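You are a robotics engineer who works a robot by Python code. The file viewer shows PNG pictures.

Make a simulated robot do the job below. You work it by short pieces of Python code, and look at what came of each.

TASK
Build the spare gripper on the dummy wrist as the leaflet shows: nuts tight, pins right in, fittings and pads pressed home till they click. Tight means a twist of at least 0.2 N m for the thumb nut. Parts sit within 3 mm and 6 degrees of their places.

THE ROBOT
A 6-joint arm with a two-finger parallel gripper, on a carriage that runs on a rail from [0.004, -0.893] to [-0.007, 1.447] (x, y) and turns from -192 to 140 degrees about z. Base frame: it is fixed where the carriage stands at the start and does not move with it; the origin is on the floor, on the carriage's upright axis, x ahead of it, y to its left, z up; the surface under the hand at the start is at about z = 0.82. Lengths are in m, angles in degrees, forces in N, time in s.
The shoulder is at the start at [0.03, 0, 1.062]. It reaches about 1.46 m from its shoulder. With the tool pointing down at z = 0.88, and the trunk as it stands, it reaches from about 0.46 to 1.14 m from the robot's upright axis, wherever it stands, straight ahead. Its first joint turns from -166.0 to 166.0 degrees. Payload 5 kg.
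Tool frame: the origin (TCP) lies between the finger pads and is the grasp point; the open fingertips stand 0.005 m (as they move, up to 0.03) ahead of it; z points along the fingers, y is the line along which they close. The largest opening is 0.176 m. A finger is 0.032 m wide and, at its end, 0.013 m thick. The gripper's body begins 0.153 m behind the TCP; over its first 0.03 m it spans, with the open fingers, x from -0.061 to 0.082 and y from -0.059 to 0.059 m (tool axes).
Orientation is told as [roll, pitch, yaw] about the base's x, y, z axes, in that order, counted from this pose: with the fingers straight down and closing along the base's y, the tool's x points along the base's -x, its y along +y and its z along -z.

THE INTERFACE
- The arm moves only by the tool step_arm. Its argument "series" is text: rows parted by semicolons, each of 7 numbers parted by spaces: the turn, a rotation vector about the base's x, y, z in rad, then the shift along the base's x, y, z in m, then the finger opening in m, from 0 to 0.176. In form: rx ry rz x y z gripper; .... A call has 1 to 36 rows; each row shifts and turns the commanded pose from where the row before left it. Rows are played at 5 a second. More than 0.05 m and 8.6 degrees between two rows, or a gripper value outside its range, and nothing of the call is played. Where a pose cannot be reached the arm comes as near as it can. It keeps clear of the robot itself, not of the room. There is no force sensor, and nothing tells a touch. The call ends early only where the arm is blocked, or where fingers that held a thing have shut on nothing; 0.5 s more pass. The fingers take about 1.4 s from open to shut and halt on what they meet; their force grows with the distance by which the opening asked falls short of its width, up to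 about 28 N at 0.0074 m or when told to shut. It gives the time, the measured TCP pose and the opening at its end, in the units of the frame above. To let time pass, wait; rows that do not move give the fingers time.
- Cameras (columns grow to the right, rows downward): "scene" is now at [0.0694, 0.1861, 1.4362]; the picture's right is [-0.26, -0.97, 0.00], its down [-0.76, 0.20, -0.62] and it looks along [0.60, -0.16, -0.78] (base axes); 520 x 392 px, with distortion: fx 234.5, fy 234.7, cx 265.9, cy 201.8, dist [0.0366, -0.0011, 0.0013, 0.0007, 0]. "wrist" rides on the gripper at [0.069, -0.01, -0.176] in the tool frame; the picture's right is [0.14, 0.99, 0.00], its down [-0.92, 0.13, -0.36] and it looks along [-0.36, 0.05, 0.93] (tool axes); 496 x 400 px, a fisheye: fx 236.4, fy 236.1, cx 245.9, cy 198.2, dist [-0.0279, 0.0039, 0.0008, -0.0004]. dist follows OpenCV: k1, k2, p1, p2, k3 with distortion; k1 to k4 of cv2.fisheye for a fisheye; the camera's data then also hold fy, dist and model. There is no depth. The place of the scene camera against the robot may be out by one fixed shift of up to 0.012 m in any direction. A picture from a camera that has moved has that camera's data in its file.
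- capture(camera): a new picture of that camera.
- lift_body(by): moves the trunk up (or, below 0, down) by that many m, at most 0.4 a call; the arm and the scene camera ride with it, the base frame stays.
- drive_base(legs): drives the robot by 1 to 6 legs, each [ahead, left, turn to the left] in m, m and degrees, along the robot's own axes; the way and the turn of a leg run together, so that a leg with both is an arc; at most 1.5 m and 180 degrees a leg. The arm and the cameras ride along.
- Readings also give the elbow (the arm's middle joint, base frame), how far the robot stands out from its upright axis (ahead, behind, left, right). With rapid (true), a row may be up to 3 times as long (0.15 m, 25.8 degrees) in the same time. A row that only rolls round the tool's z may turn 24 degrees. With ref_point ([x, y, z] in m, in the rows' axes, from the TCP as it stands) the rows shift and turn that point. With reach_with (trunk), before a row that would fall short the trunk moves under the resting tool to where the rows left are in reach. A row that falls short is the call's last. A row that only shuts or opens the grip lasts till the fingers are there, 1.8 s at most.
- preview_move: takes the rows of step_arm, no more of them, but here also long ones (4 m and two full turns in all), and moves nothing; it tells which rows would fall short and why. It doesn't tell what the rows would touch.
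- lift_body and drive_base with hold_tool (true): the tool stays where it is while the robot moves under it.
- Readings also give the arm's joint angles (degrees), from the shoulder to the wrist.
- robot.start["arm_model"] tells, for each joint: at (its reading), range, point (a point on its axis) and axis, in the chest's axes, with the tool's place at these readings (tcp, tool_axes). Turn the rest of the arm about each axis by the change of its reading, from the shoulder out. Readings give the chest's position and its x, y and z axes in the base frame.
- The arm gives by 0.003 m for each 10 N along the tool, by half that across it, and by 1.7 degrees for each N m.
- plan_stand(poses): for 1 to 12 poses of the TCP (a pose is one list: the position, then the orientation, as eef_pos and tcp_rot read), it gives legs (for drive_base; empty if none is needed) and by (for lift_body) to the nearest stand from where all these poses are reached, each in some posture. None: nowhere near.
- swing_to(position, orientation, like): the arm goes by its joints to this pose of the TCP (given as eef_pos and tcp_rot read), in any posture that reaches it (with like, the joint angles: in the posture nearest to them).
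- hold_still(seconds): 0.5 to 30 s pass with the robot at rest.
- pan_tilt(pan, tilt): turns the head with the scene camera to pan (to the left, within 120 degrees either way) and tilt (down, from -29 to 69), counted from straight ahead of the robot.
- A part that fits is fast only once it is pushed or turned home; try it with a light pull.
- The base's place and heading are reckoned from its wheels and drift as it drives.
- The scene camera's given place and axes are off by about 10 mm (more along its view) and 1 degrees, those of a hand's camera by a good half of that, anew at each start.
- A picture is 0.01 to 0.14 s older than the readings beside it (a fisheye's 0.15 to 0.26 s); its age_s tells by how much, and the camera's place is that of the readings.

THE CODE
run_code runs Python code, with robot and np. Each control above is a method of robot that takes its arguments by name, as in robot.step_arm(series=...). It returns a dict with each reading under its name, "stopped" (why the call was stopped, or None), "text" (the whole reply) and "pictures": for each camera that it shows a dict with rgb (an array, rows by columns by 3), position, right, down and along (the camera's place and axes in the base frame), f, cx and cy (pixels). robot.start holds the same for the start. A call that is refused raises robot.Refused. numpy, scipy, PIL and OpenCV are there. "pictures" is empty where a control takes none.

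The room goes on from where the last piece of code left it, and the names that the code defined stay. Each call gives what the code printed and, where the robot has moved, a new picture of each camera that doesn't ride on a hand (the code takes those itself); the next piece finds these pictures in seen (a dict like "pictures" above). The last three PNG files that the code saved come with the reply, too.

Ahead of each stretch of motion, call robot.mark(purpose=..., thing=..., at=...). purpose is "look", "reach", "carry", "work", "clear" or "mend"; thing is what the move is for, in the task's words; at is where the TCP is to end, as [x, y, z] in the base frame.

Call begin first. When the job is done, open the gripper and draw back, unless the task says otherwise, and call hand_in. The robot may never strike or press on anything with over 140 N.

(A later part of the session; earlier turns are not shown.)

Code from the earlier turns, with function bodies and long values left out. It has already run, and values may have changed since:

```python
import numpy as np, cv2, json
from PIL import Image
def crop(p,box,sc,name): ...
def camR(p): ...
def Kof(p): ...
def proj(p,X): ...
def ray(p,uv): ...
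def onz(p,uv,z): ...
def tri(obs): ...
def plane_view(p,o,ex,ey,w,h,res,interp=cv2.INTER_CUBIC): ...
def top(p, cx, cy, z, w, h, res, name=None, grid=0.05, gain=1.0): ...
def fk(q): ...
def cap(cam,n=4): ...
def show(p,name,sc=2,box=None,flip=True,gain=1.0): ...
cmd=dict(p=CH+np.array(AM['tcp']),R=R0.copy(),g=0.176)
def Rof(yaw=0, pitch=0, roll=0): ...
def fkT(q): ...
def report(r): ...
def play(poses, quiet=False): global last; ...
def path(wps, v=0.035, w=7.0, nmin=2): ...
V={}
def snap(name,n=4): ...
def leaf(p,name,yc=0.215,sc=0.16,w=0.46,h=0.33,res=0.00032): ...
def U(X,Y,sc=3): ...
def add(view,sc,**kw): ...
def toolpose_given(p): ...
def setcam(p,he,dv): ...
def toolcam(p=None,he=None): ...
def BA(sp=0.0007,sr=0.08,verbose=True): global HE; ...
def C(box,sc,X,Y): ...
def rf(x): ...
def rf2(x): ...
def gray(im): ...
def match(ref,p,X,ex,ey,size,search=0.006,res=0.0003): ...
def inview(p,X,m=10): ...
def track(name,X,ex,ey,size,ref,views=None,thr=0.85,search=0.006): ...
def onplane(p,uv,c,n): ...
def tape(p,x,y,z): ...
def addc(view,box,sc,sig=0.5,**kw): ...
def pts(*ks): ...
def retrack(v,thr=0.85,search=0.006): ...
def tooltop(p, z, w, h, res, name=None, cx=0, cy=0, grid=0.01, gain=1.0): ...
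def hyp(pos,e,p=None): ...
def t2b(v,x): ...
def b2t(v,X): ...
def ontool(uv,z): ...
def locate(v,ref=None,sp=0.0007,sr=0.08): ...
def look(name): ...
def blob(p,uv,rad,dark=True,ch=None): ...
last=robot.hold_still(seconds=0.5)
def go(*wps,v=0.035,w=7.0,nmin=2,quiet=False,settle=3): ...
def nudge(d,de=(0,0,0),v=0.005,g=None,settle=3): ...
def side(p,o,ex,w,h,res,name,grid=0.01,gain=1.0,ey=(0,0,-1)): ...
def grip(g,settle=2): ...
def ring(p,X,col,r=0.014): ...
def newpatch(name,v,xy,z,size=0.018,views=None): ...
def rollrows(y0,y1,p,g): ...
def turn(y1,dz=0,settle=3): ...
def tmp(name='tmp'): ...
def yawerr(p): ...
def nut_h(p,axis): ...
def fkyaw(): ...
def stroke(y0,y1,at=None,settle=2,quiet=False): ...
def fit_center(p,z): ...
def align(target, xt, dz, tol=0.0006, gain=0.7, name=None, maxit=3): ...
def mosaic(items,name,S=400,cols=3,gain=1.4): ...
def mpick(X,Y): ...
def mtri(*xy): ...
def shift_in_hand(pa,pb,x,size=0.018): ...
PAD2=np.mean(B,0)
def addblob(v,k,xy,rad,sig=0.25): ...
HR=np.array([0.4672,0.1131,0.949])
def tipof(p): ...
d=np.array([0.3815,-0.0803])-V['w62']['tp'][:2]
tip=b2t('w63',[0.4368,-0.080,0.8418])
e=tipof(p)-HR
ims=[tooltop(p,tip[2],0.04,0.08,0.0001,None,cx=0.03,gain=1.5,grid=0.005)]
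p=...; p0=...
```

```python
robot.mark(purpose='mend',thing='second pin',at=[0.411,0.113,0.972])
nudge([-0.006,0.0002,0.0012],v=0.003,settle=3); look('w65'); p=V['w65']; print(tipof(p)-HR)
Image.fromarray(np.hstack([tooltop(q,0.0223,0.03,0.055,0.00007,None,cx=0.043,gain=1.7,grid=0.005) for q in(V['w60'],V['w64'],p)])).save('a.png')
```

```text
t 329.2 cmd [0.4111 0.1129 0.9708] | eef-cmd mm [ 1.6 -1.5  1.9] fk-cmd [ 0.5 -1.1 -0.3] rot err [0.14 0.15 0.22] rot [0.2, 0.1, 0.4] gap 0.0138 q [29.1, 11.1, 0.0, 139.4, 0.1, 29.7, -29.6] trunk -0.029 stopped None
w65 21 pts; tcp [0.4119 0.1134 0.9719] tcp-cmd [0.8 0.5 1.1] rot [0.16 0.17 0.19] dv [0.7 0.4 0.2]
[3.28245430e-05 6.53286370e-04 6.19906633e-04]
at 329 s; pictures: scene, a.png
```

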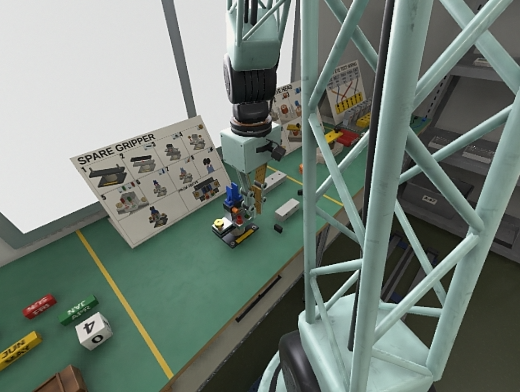

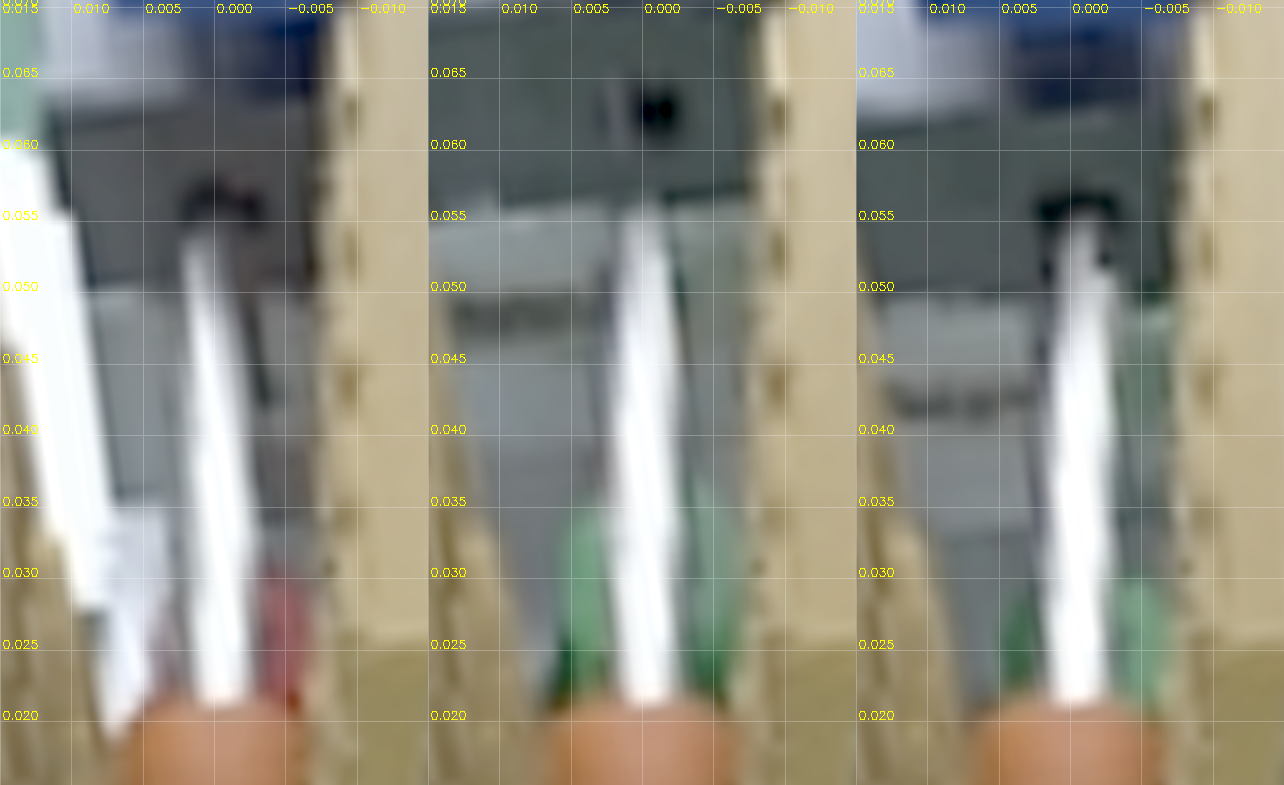

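```python
robot.mark(purpose='work',thing='second pin',at=[0.448,0.113,0.971])
nudge([0.006,0,-0.0001],v=0.002,settle=2); p=tmp(); e=tipof(p)-HR; print(e)
ims=[tooltop(p,tip[2],0.04,0.08,0.0001,None,cx=0.03,gain=1.5,grid=0.005)]
if e[0]>0.0038:
    p0=cmd['p']+[0,-0.0005,0]
    go((p0+[0.003,0,0],None,None),(p0+[0.012,0,0],None,None),v=0.003,settle=1); p=tmp(); e=tipof(p)-HR; print(e)
    if e[0]>0.015:
        nudge([0.0375-e[0],-0.0003,0],v=0.004,settle=2); p=tmp(); print(tipof(p)-HR)
    ims.append(tooltop(p,tip[2],0.04,0.08,0.0001,None,cx=0.03,gain=1.5,grid=0.005))
Image.fromarray(np.hstack(ims)).save('a.png')
```

```text
t 330.7 cmd [0.4171 0.1129 0.9707] | eef-cmd mm [0.8 0.4 0. ] fk-cmd [-0.1 -0.9 -0.1] rot err [0.1  0.17 0.2 ] rot [0.2, 0.1, 0.4] gap 0.0138 q [28.7, 11.4, 0.0, 138.9, 0.0, 29.9, -29.1] trunk -0.029 stopped None
tmp 22 pts; tcp [0.4178 0.1131 0.972 ] tcp-cmd [0.7 0.2 1.3] rot [0.12 0.2  0.21] dv [ 2.  -1.5  0.6]
[0.0059039  0.00031581 0.00071878]
t 332.2 cmd [0.4291 0.1124 0.9707] | eef-cmd mm [ 0.4  0.6 -0.3] fk-cmd [ 0.2 -0.8  0.1] rot err [0.1  0.18 0.1 ] rot [0.2, 0.2, 0.4] gap 0.0138 q [28.0, 12.1, 0.0, 137.7, 0.0, 30.4, -28.3] trunk -0.029 stopped None
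tmp 23 pts; tcp [0.429  0.1128 0.9719] tcp-cmd [-0.1  0.4  1.3] rot [0.17 0.33 0.2 ] dv [-0.1 -0.4  0.5]
[1.70622572e-02 3.25762841e-05 5.40181676e-04]
t 334.1 cmd [0.4495 0.1121 0.9707] | eef-cmd mm [0.4 1.2 0. ] fk-cmd [-0.5 -1.3  0.6] rot err [0.23 0.33 0.42] rot [0.4, 0.4, 0.5] gap 0.0138 q [27.0, 13.3, 0.0, 135.6, 0.1, 31.5, -27.7] trunk -0.029 stopped None
tmp 22 pts; tcp [0.449 0.113 0.972] tcp-cmd [-0.5  0.9  1.3] rot [0.24 0.46 0.27] dv [1.5 0.3 0.7]
[0.03707248 0.00031598 0.00049621]
at 334 s; pictures: scene, a.png
```

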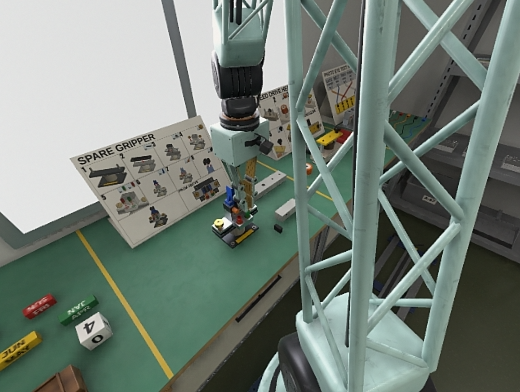

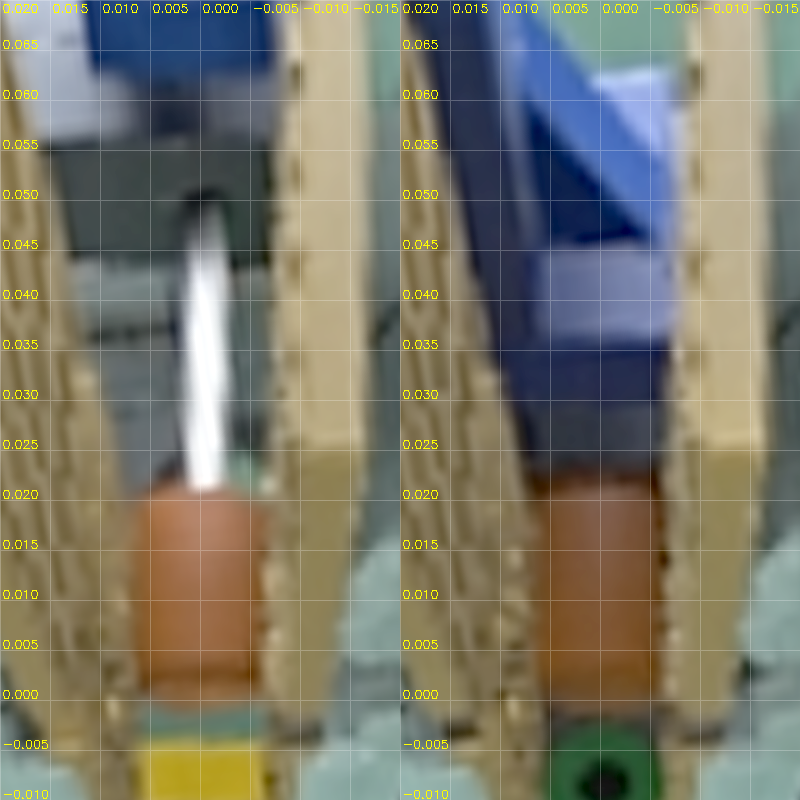

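```python
robot.mark(purpose='clear',thing='second pin',at=[0.42,0.112,0.982])
grip(0.021,0)
robot.mark(purpose='reach',thing='first pad',at=[0.4449,-0.1794,0.856])
go(([0.425,0.1115,0.984],None,0.021),([0.415,0.05,0.985],-5,0.044),([0.441,-0.16,0.925],-25,None),([0.4449,-0.1794,0.882],-26.5,None),v=0.04,settle=3)
look('w66'); print(b2t('w66',PAD2))
show(V['w66'],'a.png',3); tooltop(V['w66'],V['w66']['tp'][2]-0.840,0.07,0.05,0.0001,'b.png',gain=1.4,grid=0.005)
```

```text
t 334.9 cmd [0.4495 0.1121 0.9707] | eef-cmd mm [ 1.7 -1.3  0. ] fk-cmd [ 1.  -2.1  0.1] rot err [-0.09  0.05  0.37] rot [-0.2, 0.0, 0.5] gap 0.0205 q [26.9, 13.3, 0.0, 135.7, -0.2, 31.0, -27.3] trunk -0.029 stopped None
t 337.8 cmd [ 0.4449 -0.1794  0.882 ] | eef-cmd mm [ 3.1 -2.   1. ] fk-cmd [ 3.  -3.3  0.6] rot err [-0.06  0.22 -0.06] rot [-0.2, 0.3, -26.6] gap 0.0435 q [50.3, 31.3, 0.0, 117.3, -0.4, 31.5, -23.4] trunk -0.029 stopped None
w66 12 pts; tcp [ 0.4479 -0.1814  0.8834] tcp-cmd [ 3.  -2.   1.4] rot [-0.08  0.16 -0.09] dv [ 0.3  0.9 -0.4]
[0.00350194 0.00054775 0.04330798]
at 338 s; pictures: scene, a.png, b.png
```

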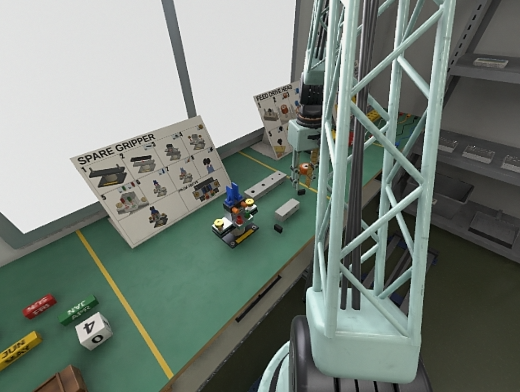

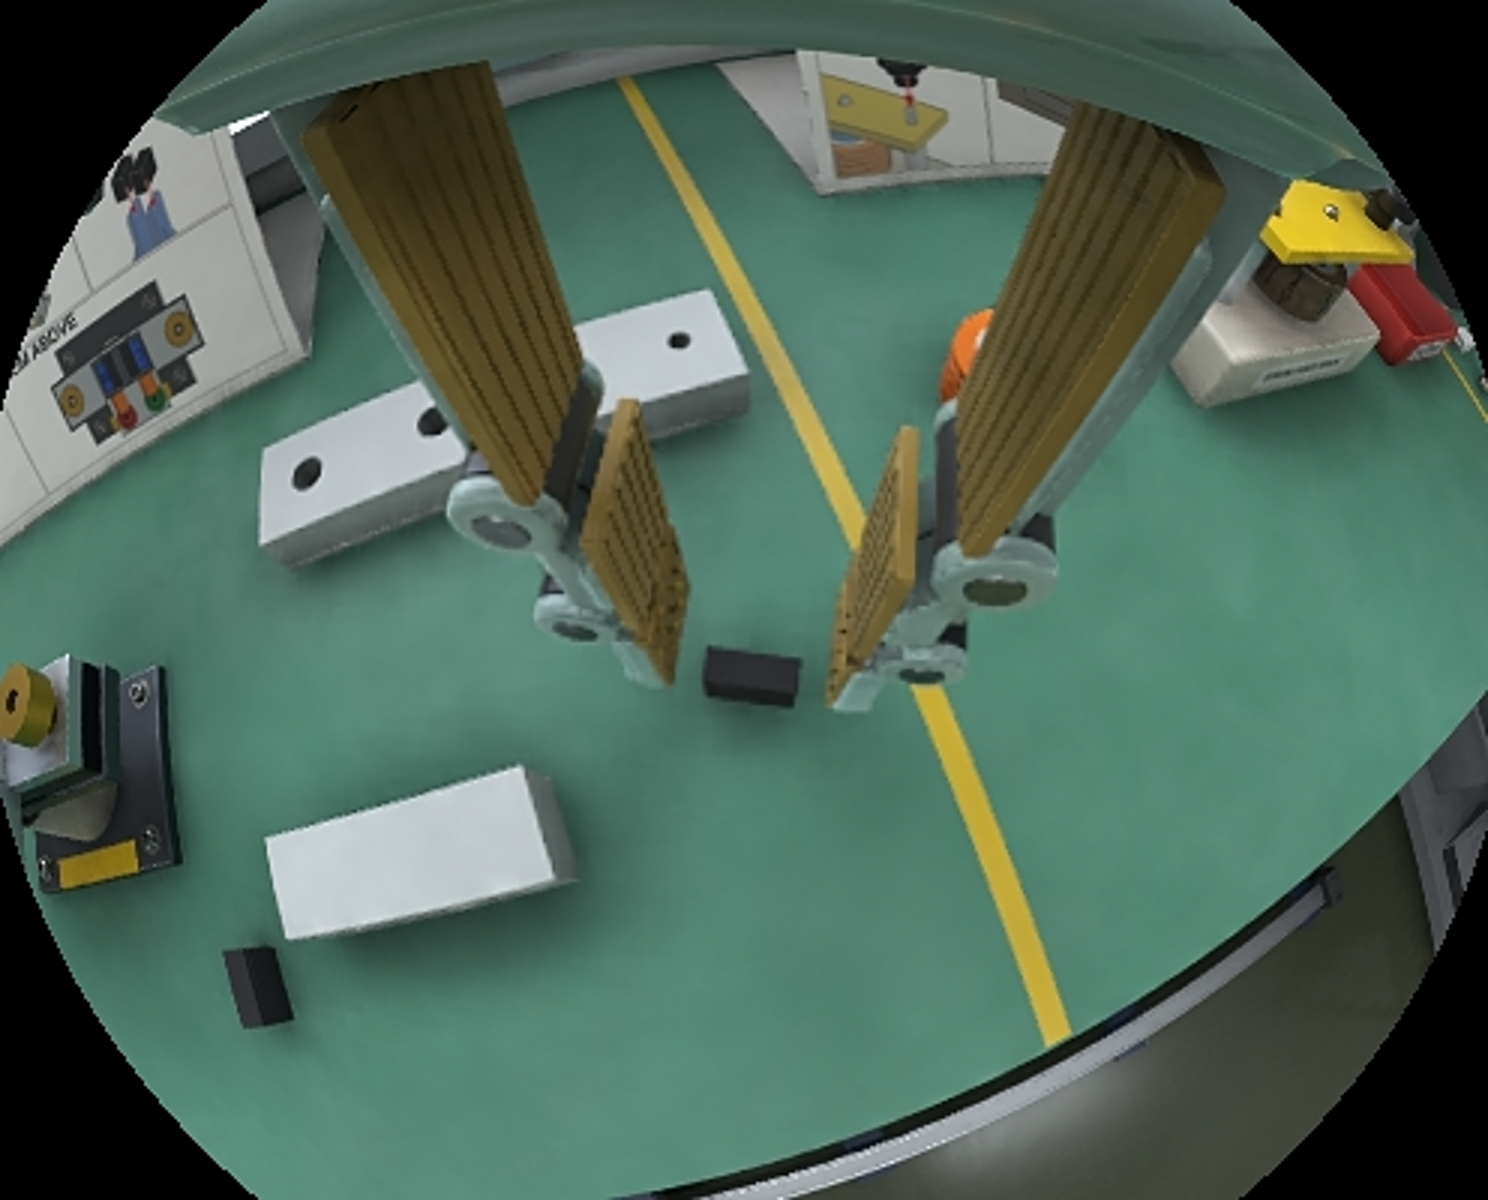

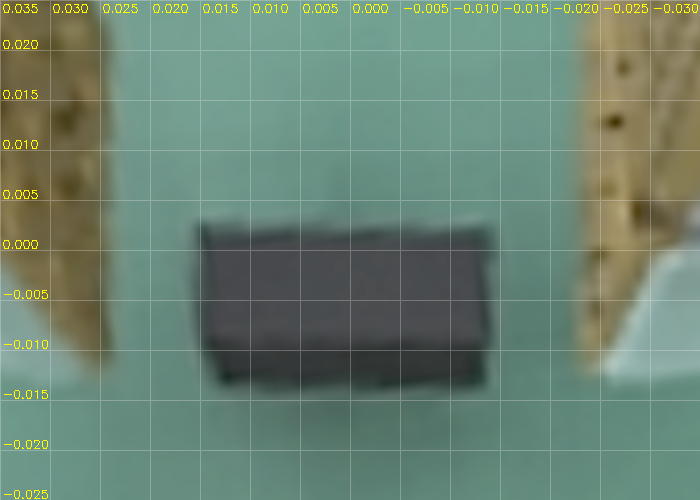

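```python
nudge([-0.0017,0.0012,-0.029],v=0.012,g=0.039,settle=0)
grip(0.014,2); look('w67'); assert 0.026<last['finger_gap']<0.031
zp=V['w67']['tp'][2]-0.840; print(zp)
robot.mark(purpose='carry',thing='first pad',at=[0.4838,0.1202,1.036])
go(([0.446,-0.172,0.90],-30,None),([0.465,-0.03,1.05],-65,None),([0.482,0.10,1.088],-86,None),([0.4838,0.1202,1.08],-89.8,None),v=0.036,settle=3)
look('w68')
show(V['w68'],'a.png',3)
Image.fromarray(np.hstack([tooltop(V[v],zp,0.05,0.06,0.00008,None,cx=-0.012,gain=1.7,grid=0.005) for v in('w67','w68')])).save('b.png')
Image.fromarray(np.hstack([top(V[v],0.484,0.13,1.0175,0.05,0.05,0.0001,None,0.005,1.3) for v in('w60','w64','w68')])).save('c.png')
```

```text
t 339.0 cmd [ 0.4432 -0.1782  0.853 ] | eef-cmd mm [ 2.9 -0.8 -1.2] fk-cmd [ 2.2 -1.7 -0.7] rot err [-0.07  0.24 -0.06] rot [-0.2, 0.3, -26.6] gap 0.0395 q [50.3, 33.4, 0.0, 118.6, -0.5, 28.1, -23.3] trunk -0.029 stopped None
t 340.1 cmd [ 0.4432 -0.1782  0.853 ] | eef-cmd mm [ 2.7 -0.6 -0.9] fk-cmd [ 1.9 -1.3 -0.7] rot err [ 0.    0.31 -0.06] rot [-0.2, 0.3, -26.6] gap 0.0295 q [50.3, 33.4, 0.0, 118.6, -0.5, 28.2, -23.3] trunk -0.029 stopped None
w67 11 pts; tcp [ 0.4456 -0.1787  0.8525] tcp-cmd [ 2.4 -0.5 -0.5] rot [-0.12  0.08 -0.06] dv [ 0.1 -0.8  0.8]
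0.012518963278948858
t 343.4 cmd [0.4838 0.1202 1.08  ] | eef-cmd mm [-2.5  0.3  0. ] fk-cmd [-1.1  0.4  0.3] rot err [ 0.13 -0.06  0.06] rot [0.0, 0.1, -89.8] gap 0.0295 q [24.3, 7.0, 0.0, 126.0, 0.2, 47.0, 65.3] trunk -0.029 stopped None
w68 39 pts; tcp [0.4832 0.1212 1.0804] tcp-cmd [-0.6  1.   0.4] rot [ 0.   -0.08  0.05] dv [-0.6 -0.3  0.2]
at 343 s; pictures: scene, a.png, b.png, c.png
```

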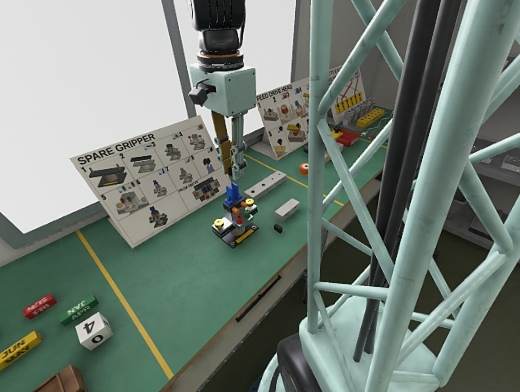

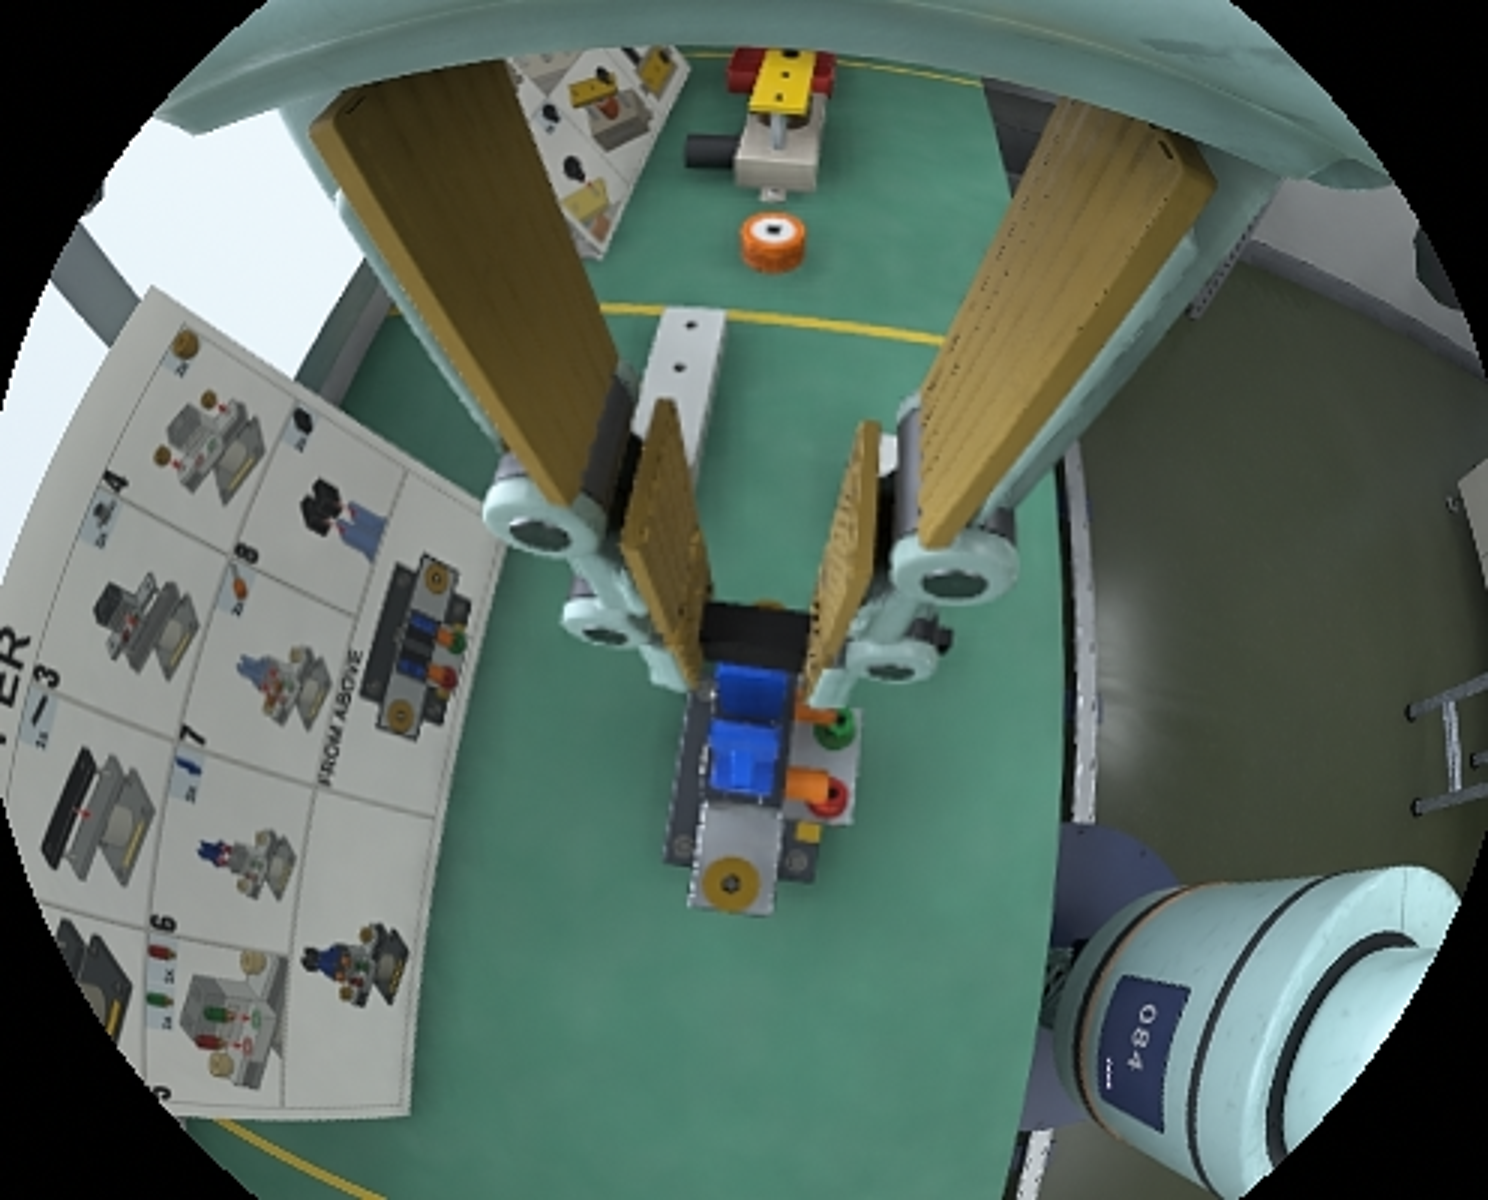

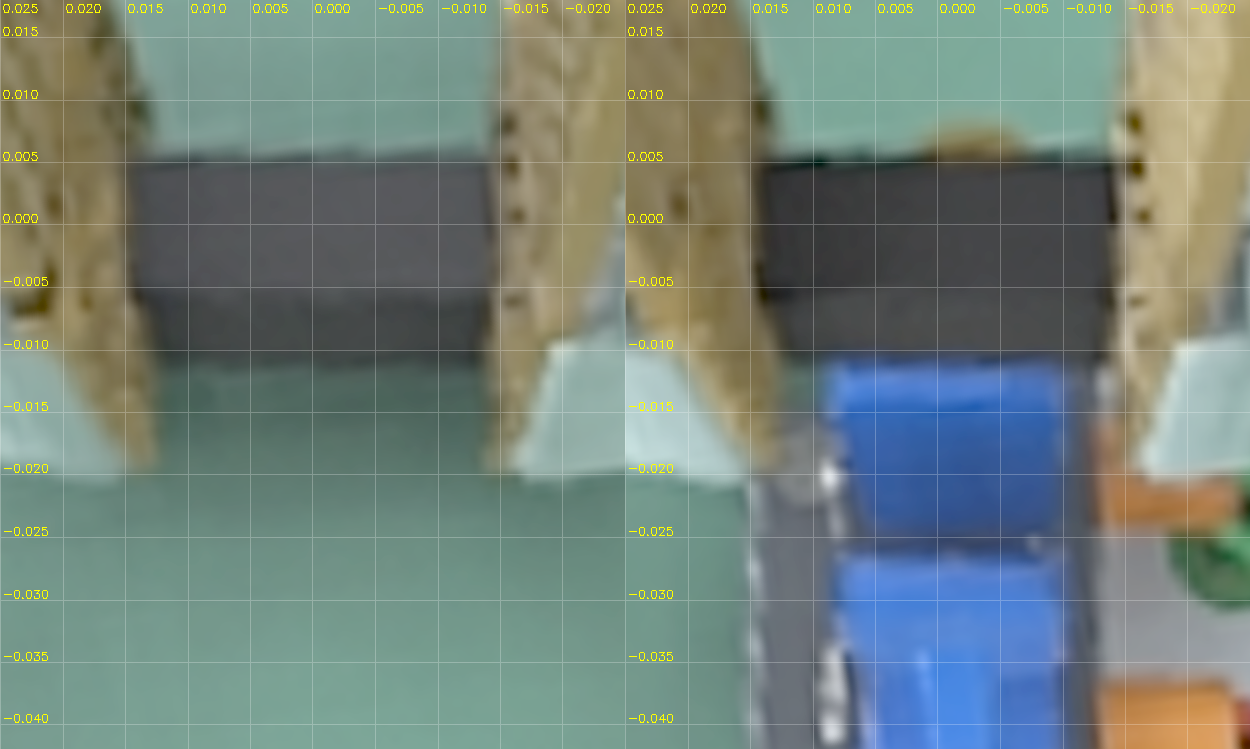

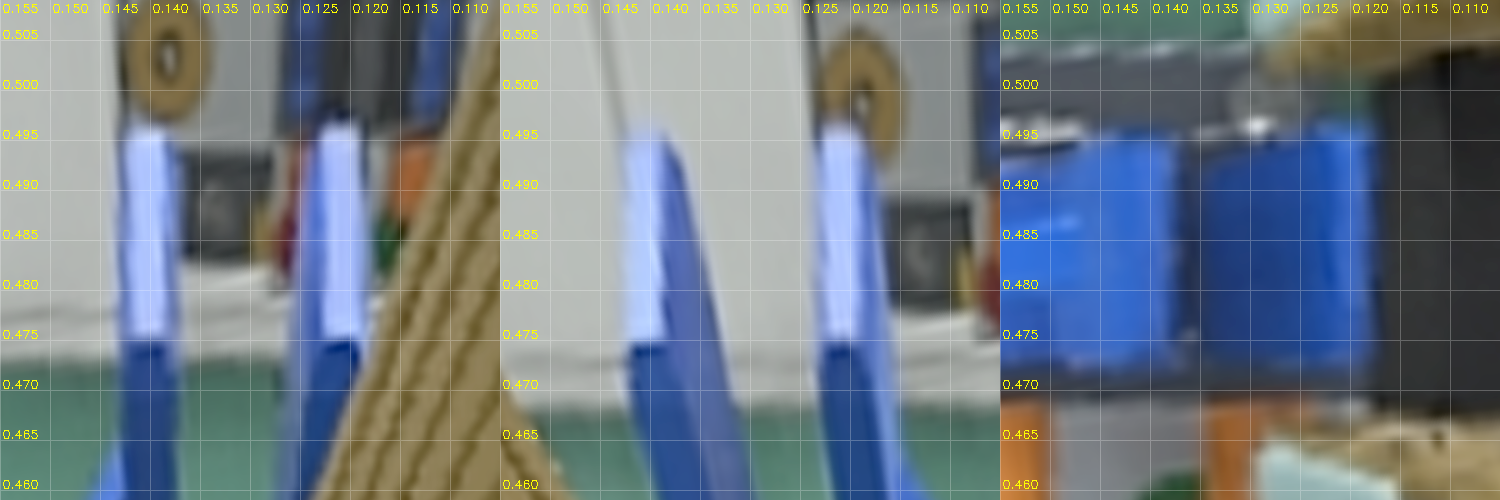

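```python
pb=np.array([0.0002,-0.0001,zp+0.020]); BR=np.array([0.4843,0.1209]); BL=np.array([0.4838,0.1404])
d=BR-t2b('w68',pb)[:2]; print(d)
nudge([d[0]*0.8,d[1]*0.8,-0.0265],v=0.01,settle=3); look('w69'); X=t2b('w69',pb); print(X,BR-X[:2])
tooltop(V['w69'],pb[2],0.05,0.06,0.00008,'b.png',cx=-0.008,gain=1.7,grid=0.005)
```

```text
[ 0.00119486 -0.00051543]
t 345.1 cmd [0.4848 0.1198 1.0535] | eef-cmd mm [ 1.4  0.6 -1.4] fk-cmd [ 1.4 -1.3 -0.2] rot err [ 0.06 -0.02  0.03] rot [0.0, 0.1, -89.7] gap 0.0295 q [24.3, 9.0, 0.0, 127.5, 0.1, 43.5, 65.4] trunk -0.029 stopped None
w69 36 pts; tcp [0.4866 0.1203 1.0536] tcp-cmd [1.8 0.5 0.1] rot [-0.01 -0.01  0.07] dv [-0.3 -0.5 -0.8]
[0.48648783 0.12053005 1.02112498] [-0.00218783  0.00036995]
at 345 s; pictures: scene, b.png
```

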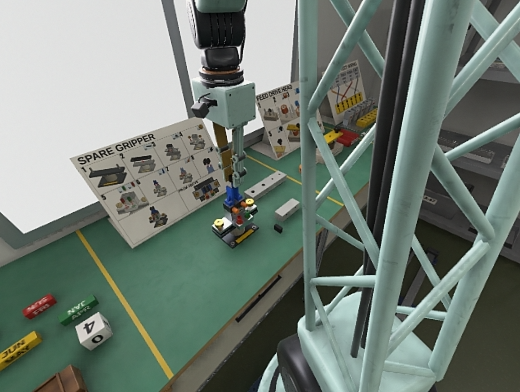

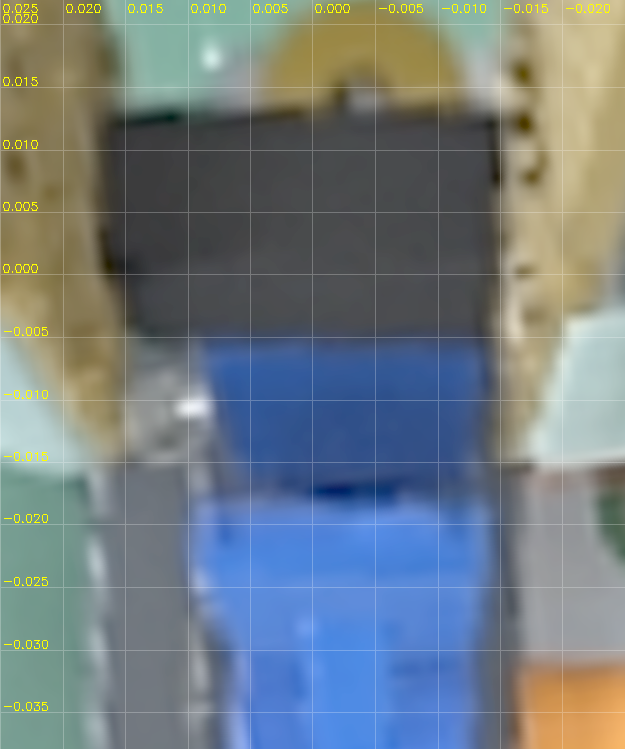

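```python
nudge([-0.0019,0.0003,-0.001],v=0.004,settle=2); look('w70'); X=t2b('w70',pb); d=BR-X[:2]; print(X,d)
ims=[tooltop(V['w70'],pb[2],0.045,0.05,0.0001,None,cx=-0.005,gain=1.7,grid=0.005)]
if np.linalg.norm(d)<0.0012:
    robot.mark(purpose='work',thing='first pad',at=[0.4843,0.1209,1.034])
    p0=cmd['p']+[d[0],d[1],0]
    go((p0+[0,0,-0.001],None,None),(p0+[0,0,-0.007],None,None),v=0.002,settle=2); p=tmp(); print(p['tp']+p['tR']@pb)
    ims.append(tooltop(p,pb[2],0.045,0.05,0.0001,None,cx=-0.005,gain=1.7,grid=0.005))
Image.fromarray(np.hstack(ims)).save('a.png')
```

```text
t 346.2 cmd [0.4829 0.1201 1.0525] | eef-cmd mm [1.3 0.4 1.3] fk-cmd [ 0.8 -0.4  0.7] rot err [ 0.06 -0.02  0.13] rot [0.0, 0.1, -89.7] gap 0.0295 q [24.3, 8.8, 0.0, 127.8, 0.1, 43.4, 65.3] trunk -0.029 stopped None
w70 35 pts; tcp [0.4842 0.1207 1.0534] tcp-cmd [1.3 0.6 0.9] rot [-0.01 -0.05  0.08] dv [-0.2 -0.8 -0.9]
[0.48411974 0.12090058 1.02091109] [ 1.80256053e-04 -5.78328557e-07]
t 347.9 cmd [0.483  0.1201 1.0455] | eef-cmd mm [ 1.  -0.8 -1. ] fk-cmd [ 0.8 -1.5  0.8] rot err [ 0.06 -0.02  0.13] rot [0.0, 0.1, -89.7] gap 0.0295 q [24.4, 9.3, 0.0, 128.2, 0.1, 42.5, 65.2] trunk -0.029 stopped None
tmp 35 pts; tcp [0.4844 0.12   1.0461] tcp-cmd [ 1.4 -0.1  0.6] rot [-0.   -0.04  0.1 ] dv [ 1.2 -0.2 -0.8]
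[0.48434623 0.12017617 1.01354562]
at 348 s; pictures: scene, a.png
```

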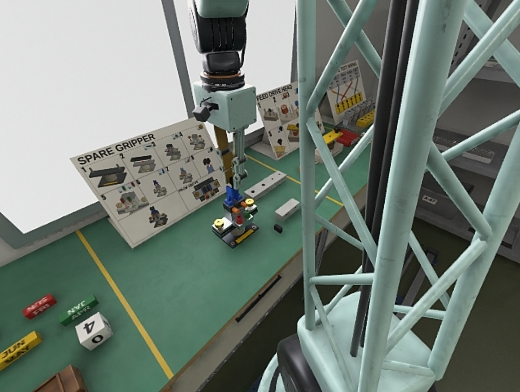

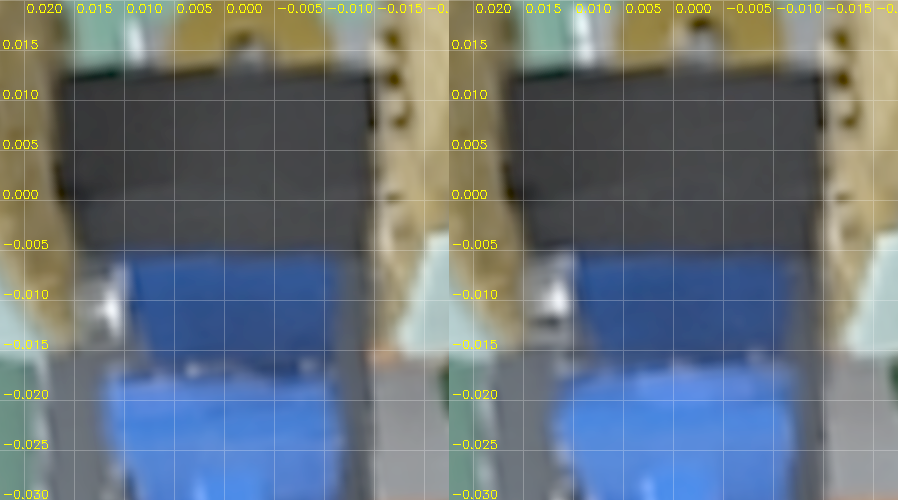

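```python
nudge([0,0.0004,-0.0175],v=0.003,settle=2); p=tmp(); print(p['tp']+p['tR']@pb)
ims.append(tooltop(p,pb[2],0.045,0.05,0.0001,None,cx=-0.005,gain=1.7,grid=0.005)); Image.fromarray(np.hstack(ims)).save('a.png')
```

```text
t 350.0 cmd [0.483  0.1205 1.028 ] | eef-cmd mm [ 1.3 -0.1  3.9] fk-cmd [ 1.5 -1.3  4.5] rot err [-0.03 -0.2   0.13] rot [0.1, 0.0, -89.7] gap 0.0295 q [24.3, 10.2, 0.0, 129.2, 0.1, 40.4, 65.3] trunk -0.029 stopped None
tmp 35 pts; tcp [0.4844 0.1205 1.0321] tcp-cmd [1.3 0.  4.1] rot [-0.09 -0.18  0.13] dv [ 1.1 -1.2 -1.3]
[0.48438092 0.12064683 0.99956722]
at 350 s; pictures: scene, a.png
```

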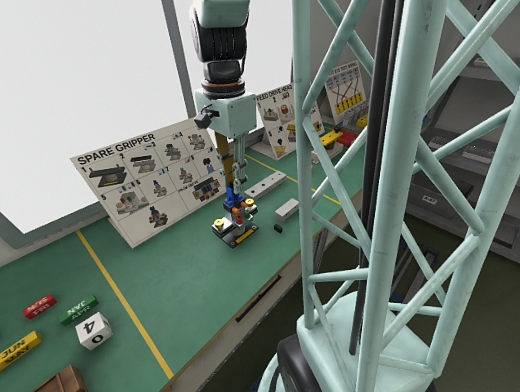

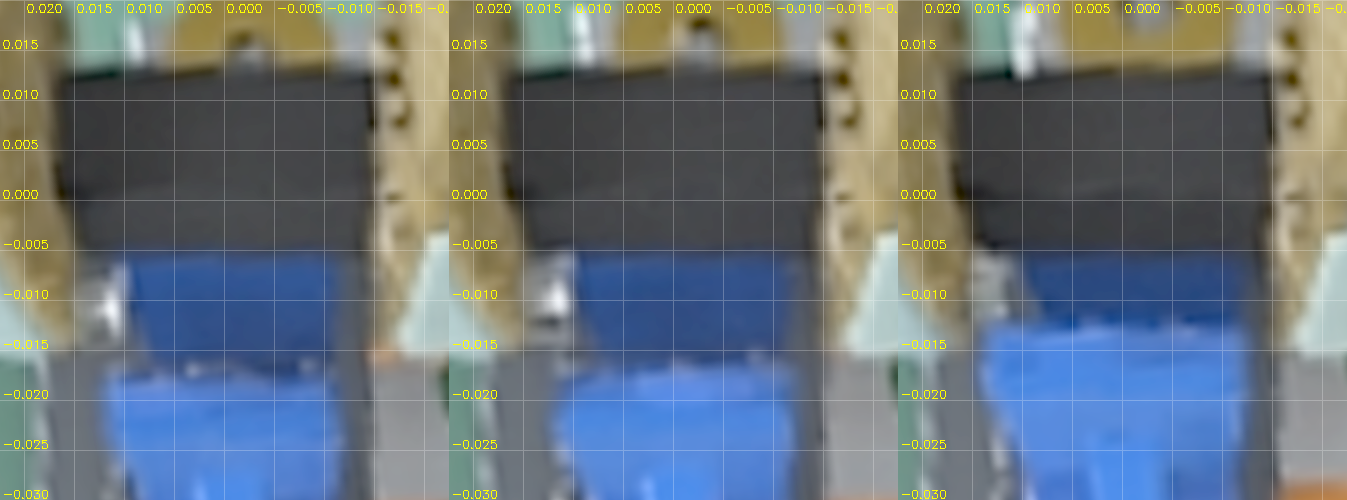

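```python
nudge([0,0,-0.0027],v=0.002,settle=1); p=tmp(); print(p['tp']+p['tR']@pb)
nudge([0,0,p['tp'][2]-0.0007+0.0028-cmd['p'][2]],v=0.004,settle=2); p=tmp(); print(p['tp']+p['tR']@pb)
ims=ims[-1:]+[tooltop(p,pb[2],0.045,0.05,0.0001,None,cx=-0.005,gain=1.7,grid=0.005)]; Image.fromarray(np.hstack(ims)).save('a.png')
Image.fromarray(np.hstack([top(V[v],0.385,0.032,0.840,0.05,0.05,0.0001,None,0.005,1.7) for v in('w62','w60','w66')])).save('c.png')
```

```text
t 350.9 cmd [0.483  0.1205 1.0253] | eef-cmd mm [ 1.3 -0.2  6.6] fk-cmd [ 0.7 -1.5  5.7] rot err [ 0.07 -0.14  0.05] rot [0.3, 0.0, -89.7] gap 0.0295 q [24.4, 10.3, 0.0, 129.3, 0.2, 40.3, 65.2] trunk -0.029 stopped None
tmp 35 pts; tcp [0.4844 0.1204 1.032 ] tcp-cmd [ 1.3 -0.1  6.7] rot [-0.06 -0.25  0.12] dv [ 1.1 -1.2 -1.4]
[0.48439068 0.12052196 0.99952356]
t 352.2 cmd [0.483  0.1205 1.0341] | eef-cmd mm [ 1.5 -0.4  0.8] fk-cmd [ 1. -1.  1.] rot err [0.1  0.07 0.13] rot [0.0, 0.1, -89.7] gap 0.0295 q [24.3, 10.1, 0.0, 128.9, 0.1, 41.1, 65.3] trunk -0.029 stopped None
tmp 35 pts; tcp [0.4848 0.1204 1.0356] tcp-cmd [ 1.8 -0.1  1.4] rot [ 0.01 -0.06  0.11] dv [ 0.6 -0.3 -0.2]
[0.48471982 0.12058134 1.00303817]
at 352 s; pictures: scene, a.png, c.png
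```

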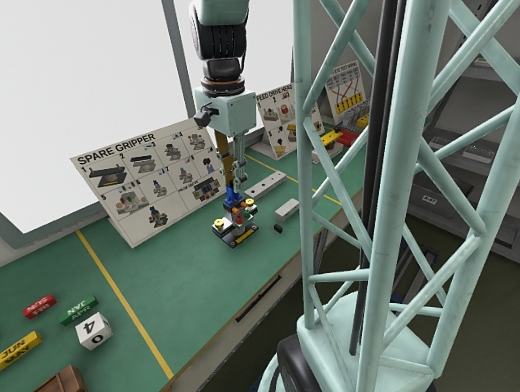

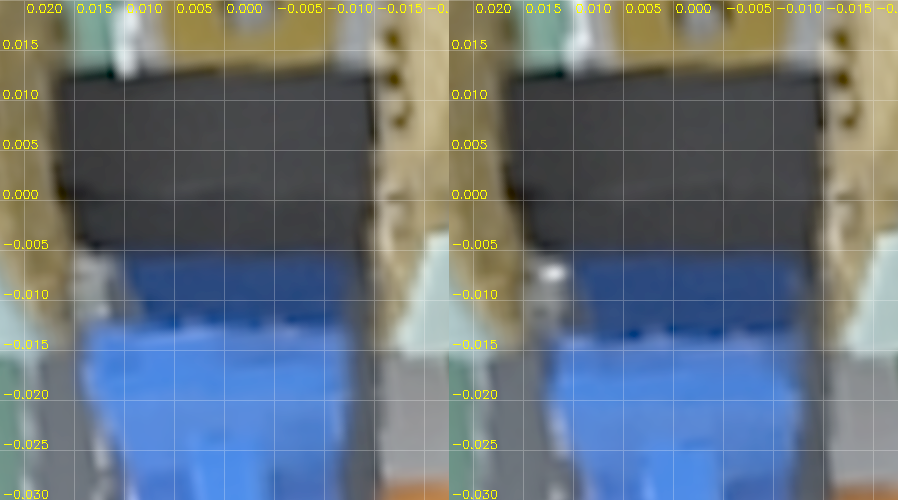

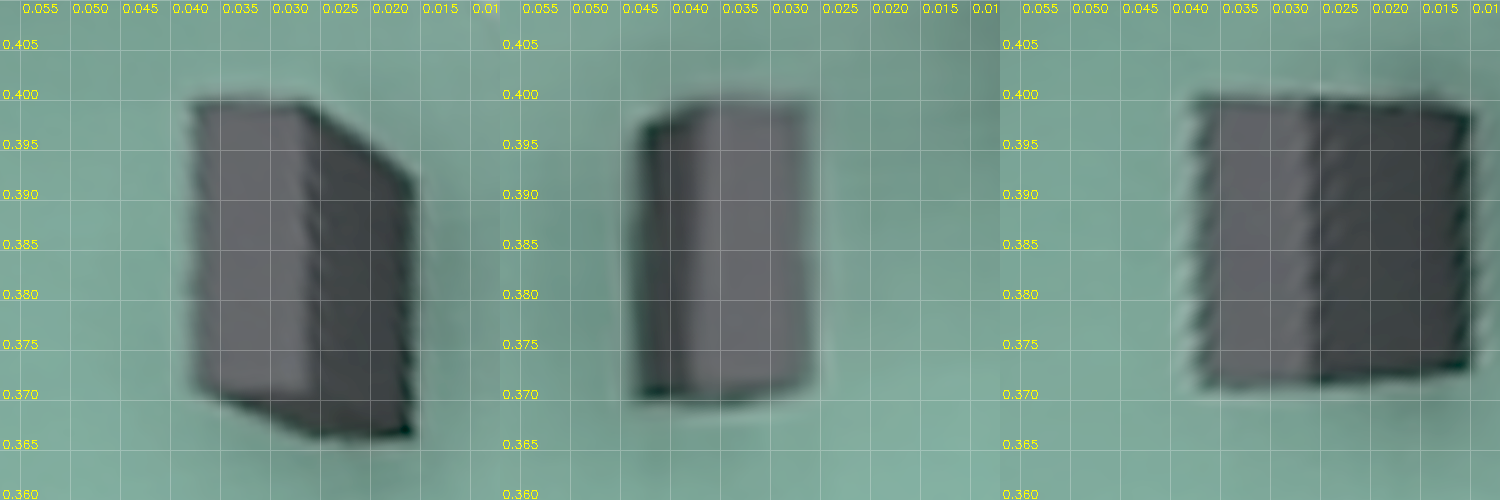

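```python
robot.mark(purpose='mend',thing='first pad',at=[0.4843,0.1209,1.057])
nudge([-0.0002,0,0.003],v=0.002,settle=2); p=tmp(); print(p['tp']+p['tR']@pb)
if p['tp'][2]-cmd['p'][2]>-0.3:
    nudge([0,0,0.020],v=0.006,settle=3); look('w71'); p=V['w71']; X=t2b('w71',pb); d=BR-X[:2]; print(X,d)
tooltop(p,pb[2],0.045,0.05,0.0001,'a.png',cx=-0.005,gain=1.7,grid=0.005)
S=cap('scene'); show(S,'c.png',8,(190,140,290,250),flip=False)
```

```text
t 353.5 cmd [0.4828 0.1205 1.0371] | eef-cmd mm [ 1.2 -2.6  0.2] fk-cmd [ 0.9 -1.9  0.3] rot err [ 0.06 -0.02  0.13] rot [0.0, 0.1, -89.7] gap 0.0295 q [24.4, 9.9, 0.0, 128.8, 0.1, 41.3, 65.2] trunk -0.029 stopped None
tmp 36 pts; tcp [0.484  0.1197 1.0379] tcp-cmd [ 1.2 -0.8  0.8] rot [0.01 0.01 0.11] dv [-0.2 -0.  -0.3]
[0.48388146 0.11987396 1.00543066]
t 355.2 cmd [0.4828 0.1205 1.0571] | eef-cmd mm [ 0.3 -1.8  0.4] fk-cmd [-0.  -2.4 -0.4] rot err [0.1  0.07 0.13] rot [0.0, 0.1, -89.7] gap 0.0295 q [24.5, 8.6, 0.0, 127.5, 0.1, 44.0, 65.1] trunk -0.029 stopped None
w71 36 pts; tcp [0.4834 0.1191 1.0572] tcp-cmd [ 0.5 -1.4  0.1] rot [-0.    0.01  0.1 ] dv [-1.3 -0.7 -0.7]
[0.48326922 0.1192528  1.02468369] [0.00103078 0.0016472 ]
at 355 s; pictures: scene, a.png, c.png
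```

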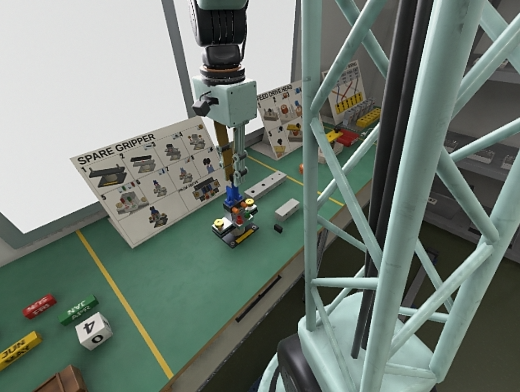

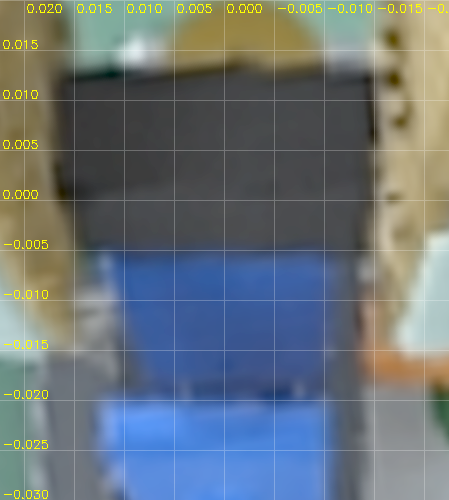

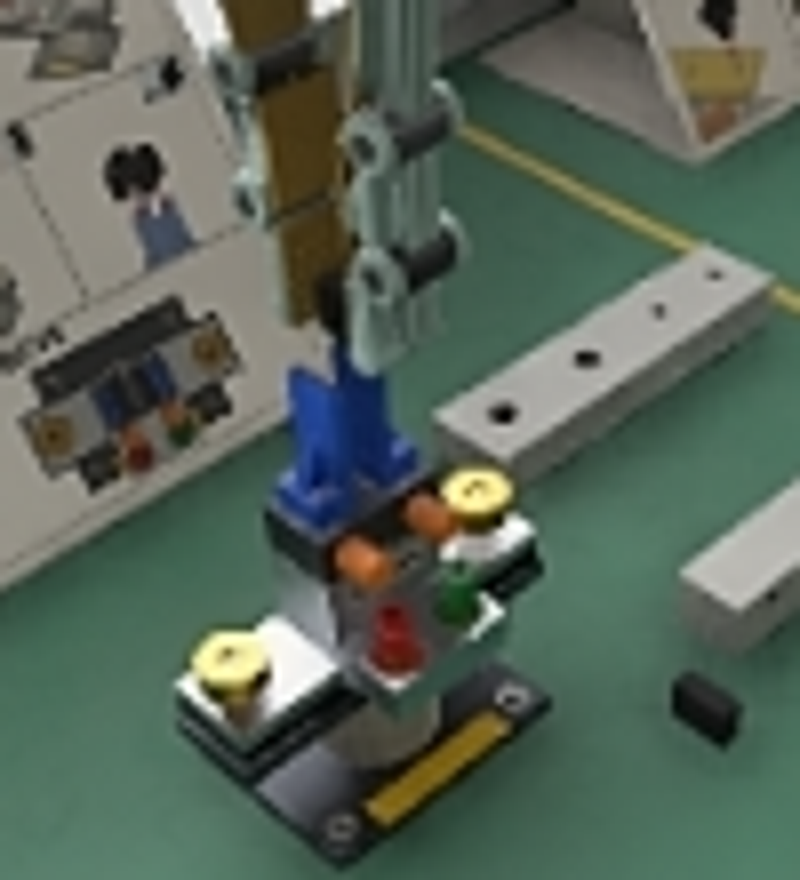

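```python
nudge([0.0005,0.0011,-0.004],v=0.004,settle=2); look('w72'); X=t2b('w72',pb); d=BR-[0,0.0002]-X[:2]; print(X,d)
ims=[]
def padshot(p): print(p['tp']+p['tR']@pb); ims.append(tooltop(p,pb[2],0.045,0.05,0.0001,None,cx=-0.005-pb[0],gain=1.7,grid=0.005))
if np.linalg.norm(d)<0.0012:
    robot.mark(purpose='work',thing='first pad',at=[0.4843,0.1209,1.032])
    p0=cmd['p']+[d[0],d[1],0]
    go((p0+[0,0,-0.001],None,None),(p0+[0,0,-0.007],None,None),v=0.002,settle=1); p=tmp(); padshot(p)
    if p['tp'][2]-cmd['p'][2]<0.002:
        nudge([0,0,1.025-cmd['p'][2]],v=0.003,settle=2); p=tmp(); padshot(p)
        nudge([0,0,p['tp'][2]-0.0006+0.0028-cmd['p'][2]],v=0.004,settle=2); p=tmp(); padshot(p)
    Image.fromarray(np.hstack(ims)).save('a.png')
```

```text
t 356.3 cmd [0.4833 0.1216 1.0531] | eef-cmd mm [ 1.5 -0.9  0.1] fk-cmd [ 0.8 -2.1 -0.2] rot err [0.1  0.07 0.13] rot [0.0, 0.1, -89.7] gap 0.0295 q [24.3, 8.9, 0.0, 127.7, 0.1, 43.5, 65.3] trunk -0.029 stopped None
w72 36 pts; tcp [0.4852 0.1206 1.0535] tcp-cmd [ 1.8 -1.   0.4] rot [0.03 0.01 0.1 ] dv [ 0.1  0.1 -1. ]
[0.48507726 0.12078929 1.02100193] [-7.77264891e-04 -8.92889819e-05]
t 357.8 cmd [0.4826 0.1215 1.0461] | eef-cmd mm [1.1 0.6 1. ] fk-cmd [-0.1 -0.4  0.7] rot err [ 0.06 -0.02  0.03] rot [0.0, 0.1, -89.7] gap 0.0295 q [24.2, 9.1, 0.0, 128.4, 0.1, 42.5, 65.5] trunk -0.029 stopped None
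tmp 37 pts; tcp [0.4846 0.1221 1.0472] tcp-cmd [2.  0.6 1.1] rot [-0.03  0.03  0.09] dv [ 0.4 -0.6 -0.8]
[0.48447602 0.12228745 1.01472013]
t 360.1 cmd [0.4826 0.1215 1.025 ] | eef-cmd mm [ 2.6 -1.8  6.5] fk-cmd [ 1.5 -2.   6.9] rot err [-0.03 -0.2   0.13] rot [0.2, 0.0, -89.7] gap 0.0295 q [24.3, 10.2, 0.0, 129.3, 0.1, 40.3, 65.3] trunk -0.029 stopped None
tmp 35 pts; tcp [0.4844 0.1204 1.0323] tcp-cmd [ 1.9 -1.1  7.3] rot [-0.05 -0.22  0.16] dv [-0.1 -0.1 -0.4]
[0.48445152 0.12058786 0.99977125]
t 361.4 cmd [0.4826 0.1215 1.0345] | eef-cmd mm [0.8 0.6 0.4] fk-cmd [-0.2 -0.3 -0.3] rot err [0.1  0.07 0.13] rot [-0.1, 0.1, -89.6] gap 0.0295 q [24.2, 10.0, 0.0, 129.2, 0.1, 40.9, 65.4] trunk -0.029 stopped None
tmp 37 pts; tcp [0.4835 0.1217 1.0344] tcp-cmd [ 1.   0.2 -0.1] rot [-0.09 -0.13  0.15] dv [-1.6 -1.  -0.6]
[0.48349511 0.12183608 1.00185805]
at 361 s; pictures: scene, a.png
```

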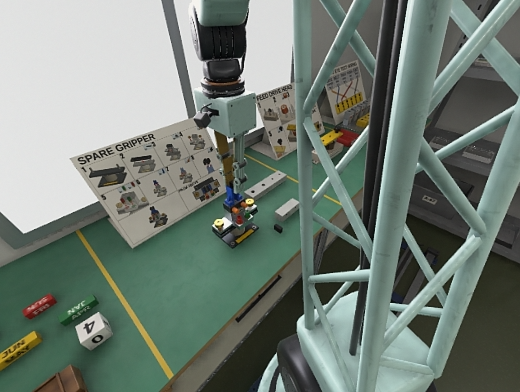

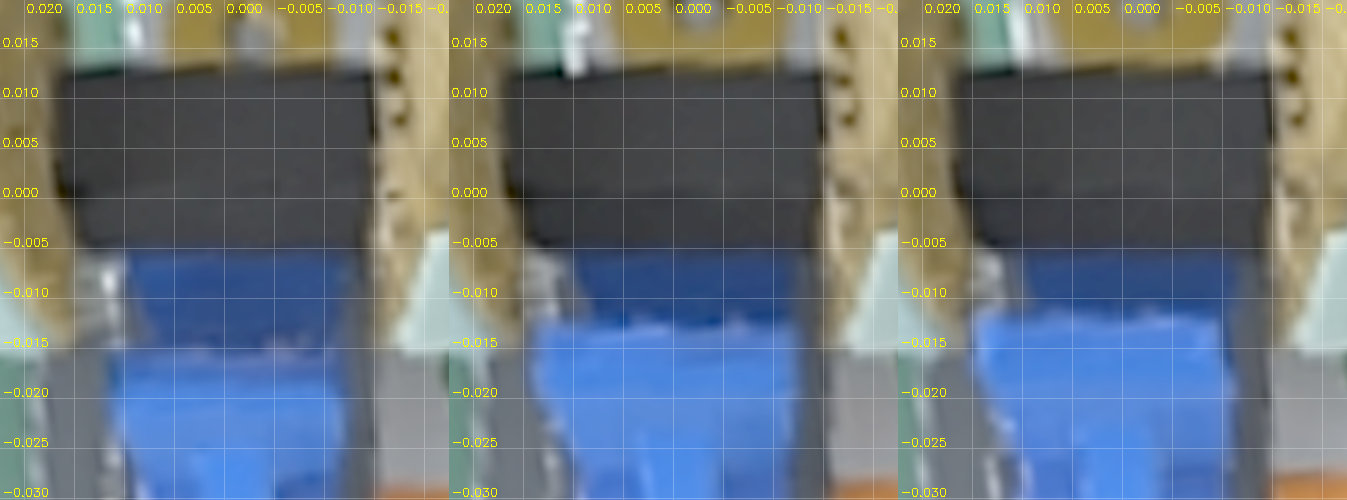

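```python
nudge([0.0003,-0.0005,0.0025],v=0.002,settle=2); p=tmp(); padshot(p); Image.fromarray(np.hstack(ims[-3:])).save('a.png')
S=cap('scene'); show(S,'c.png',8,(190,140,290,250),flip=False)
```

```text
t 362.5 cmd [0.4829 0.121  1.037 ] | eef-cmd mm [ 0.7 -1.3 -0.8] fk-cmd [ 0.7 -1.3 -0.1] rot err [ 0.06 -0.02  0.13] rot [-0.1, 0.1, -89.6] gap 0.0295 q [24.3, 9.9, 0.0, 128.9, 0.1, 41.2, 65.3] trunk -0.029 stopped None
tmp 36 pts; tcp [0.4844 0.1208 1.0372] tcp-cmd [ 1.5 -0.2  0.3] rot [ 0.01 -0.02  0.1 ] dv [ 0.5  0.8 -0.5]
[0.48427764 0.12101051 1.00472953]
at 363 s; pictures: scene, a.png, c.png
```

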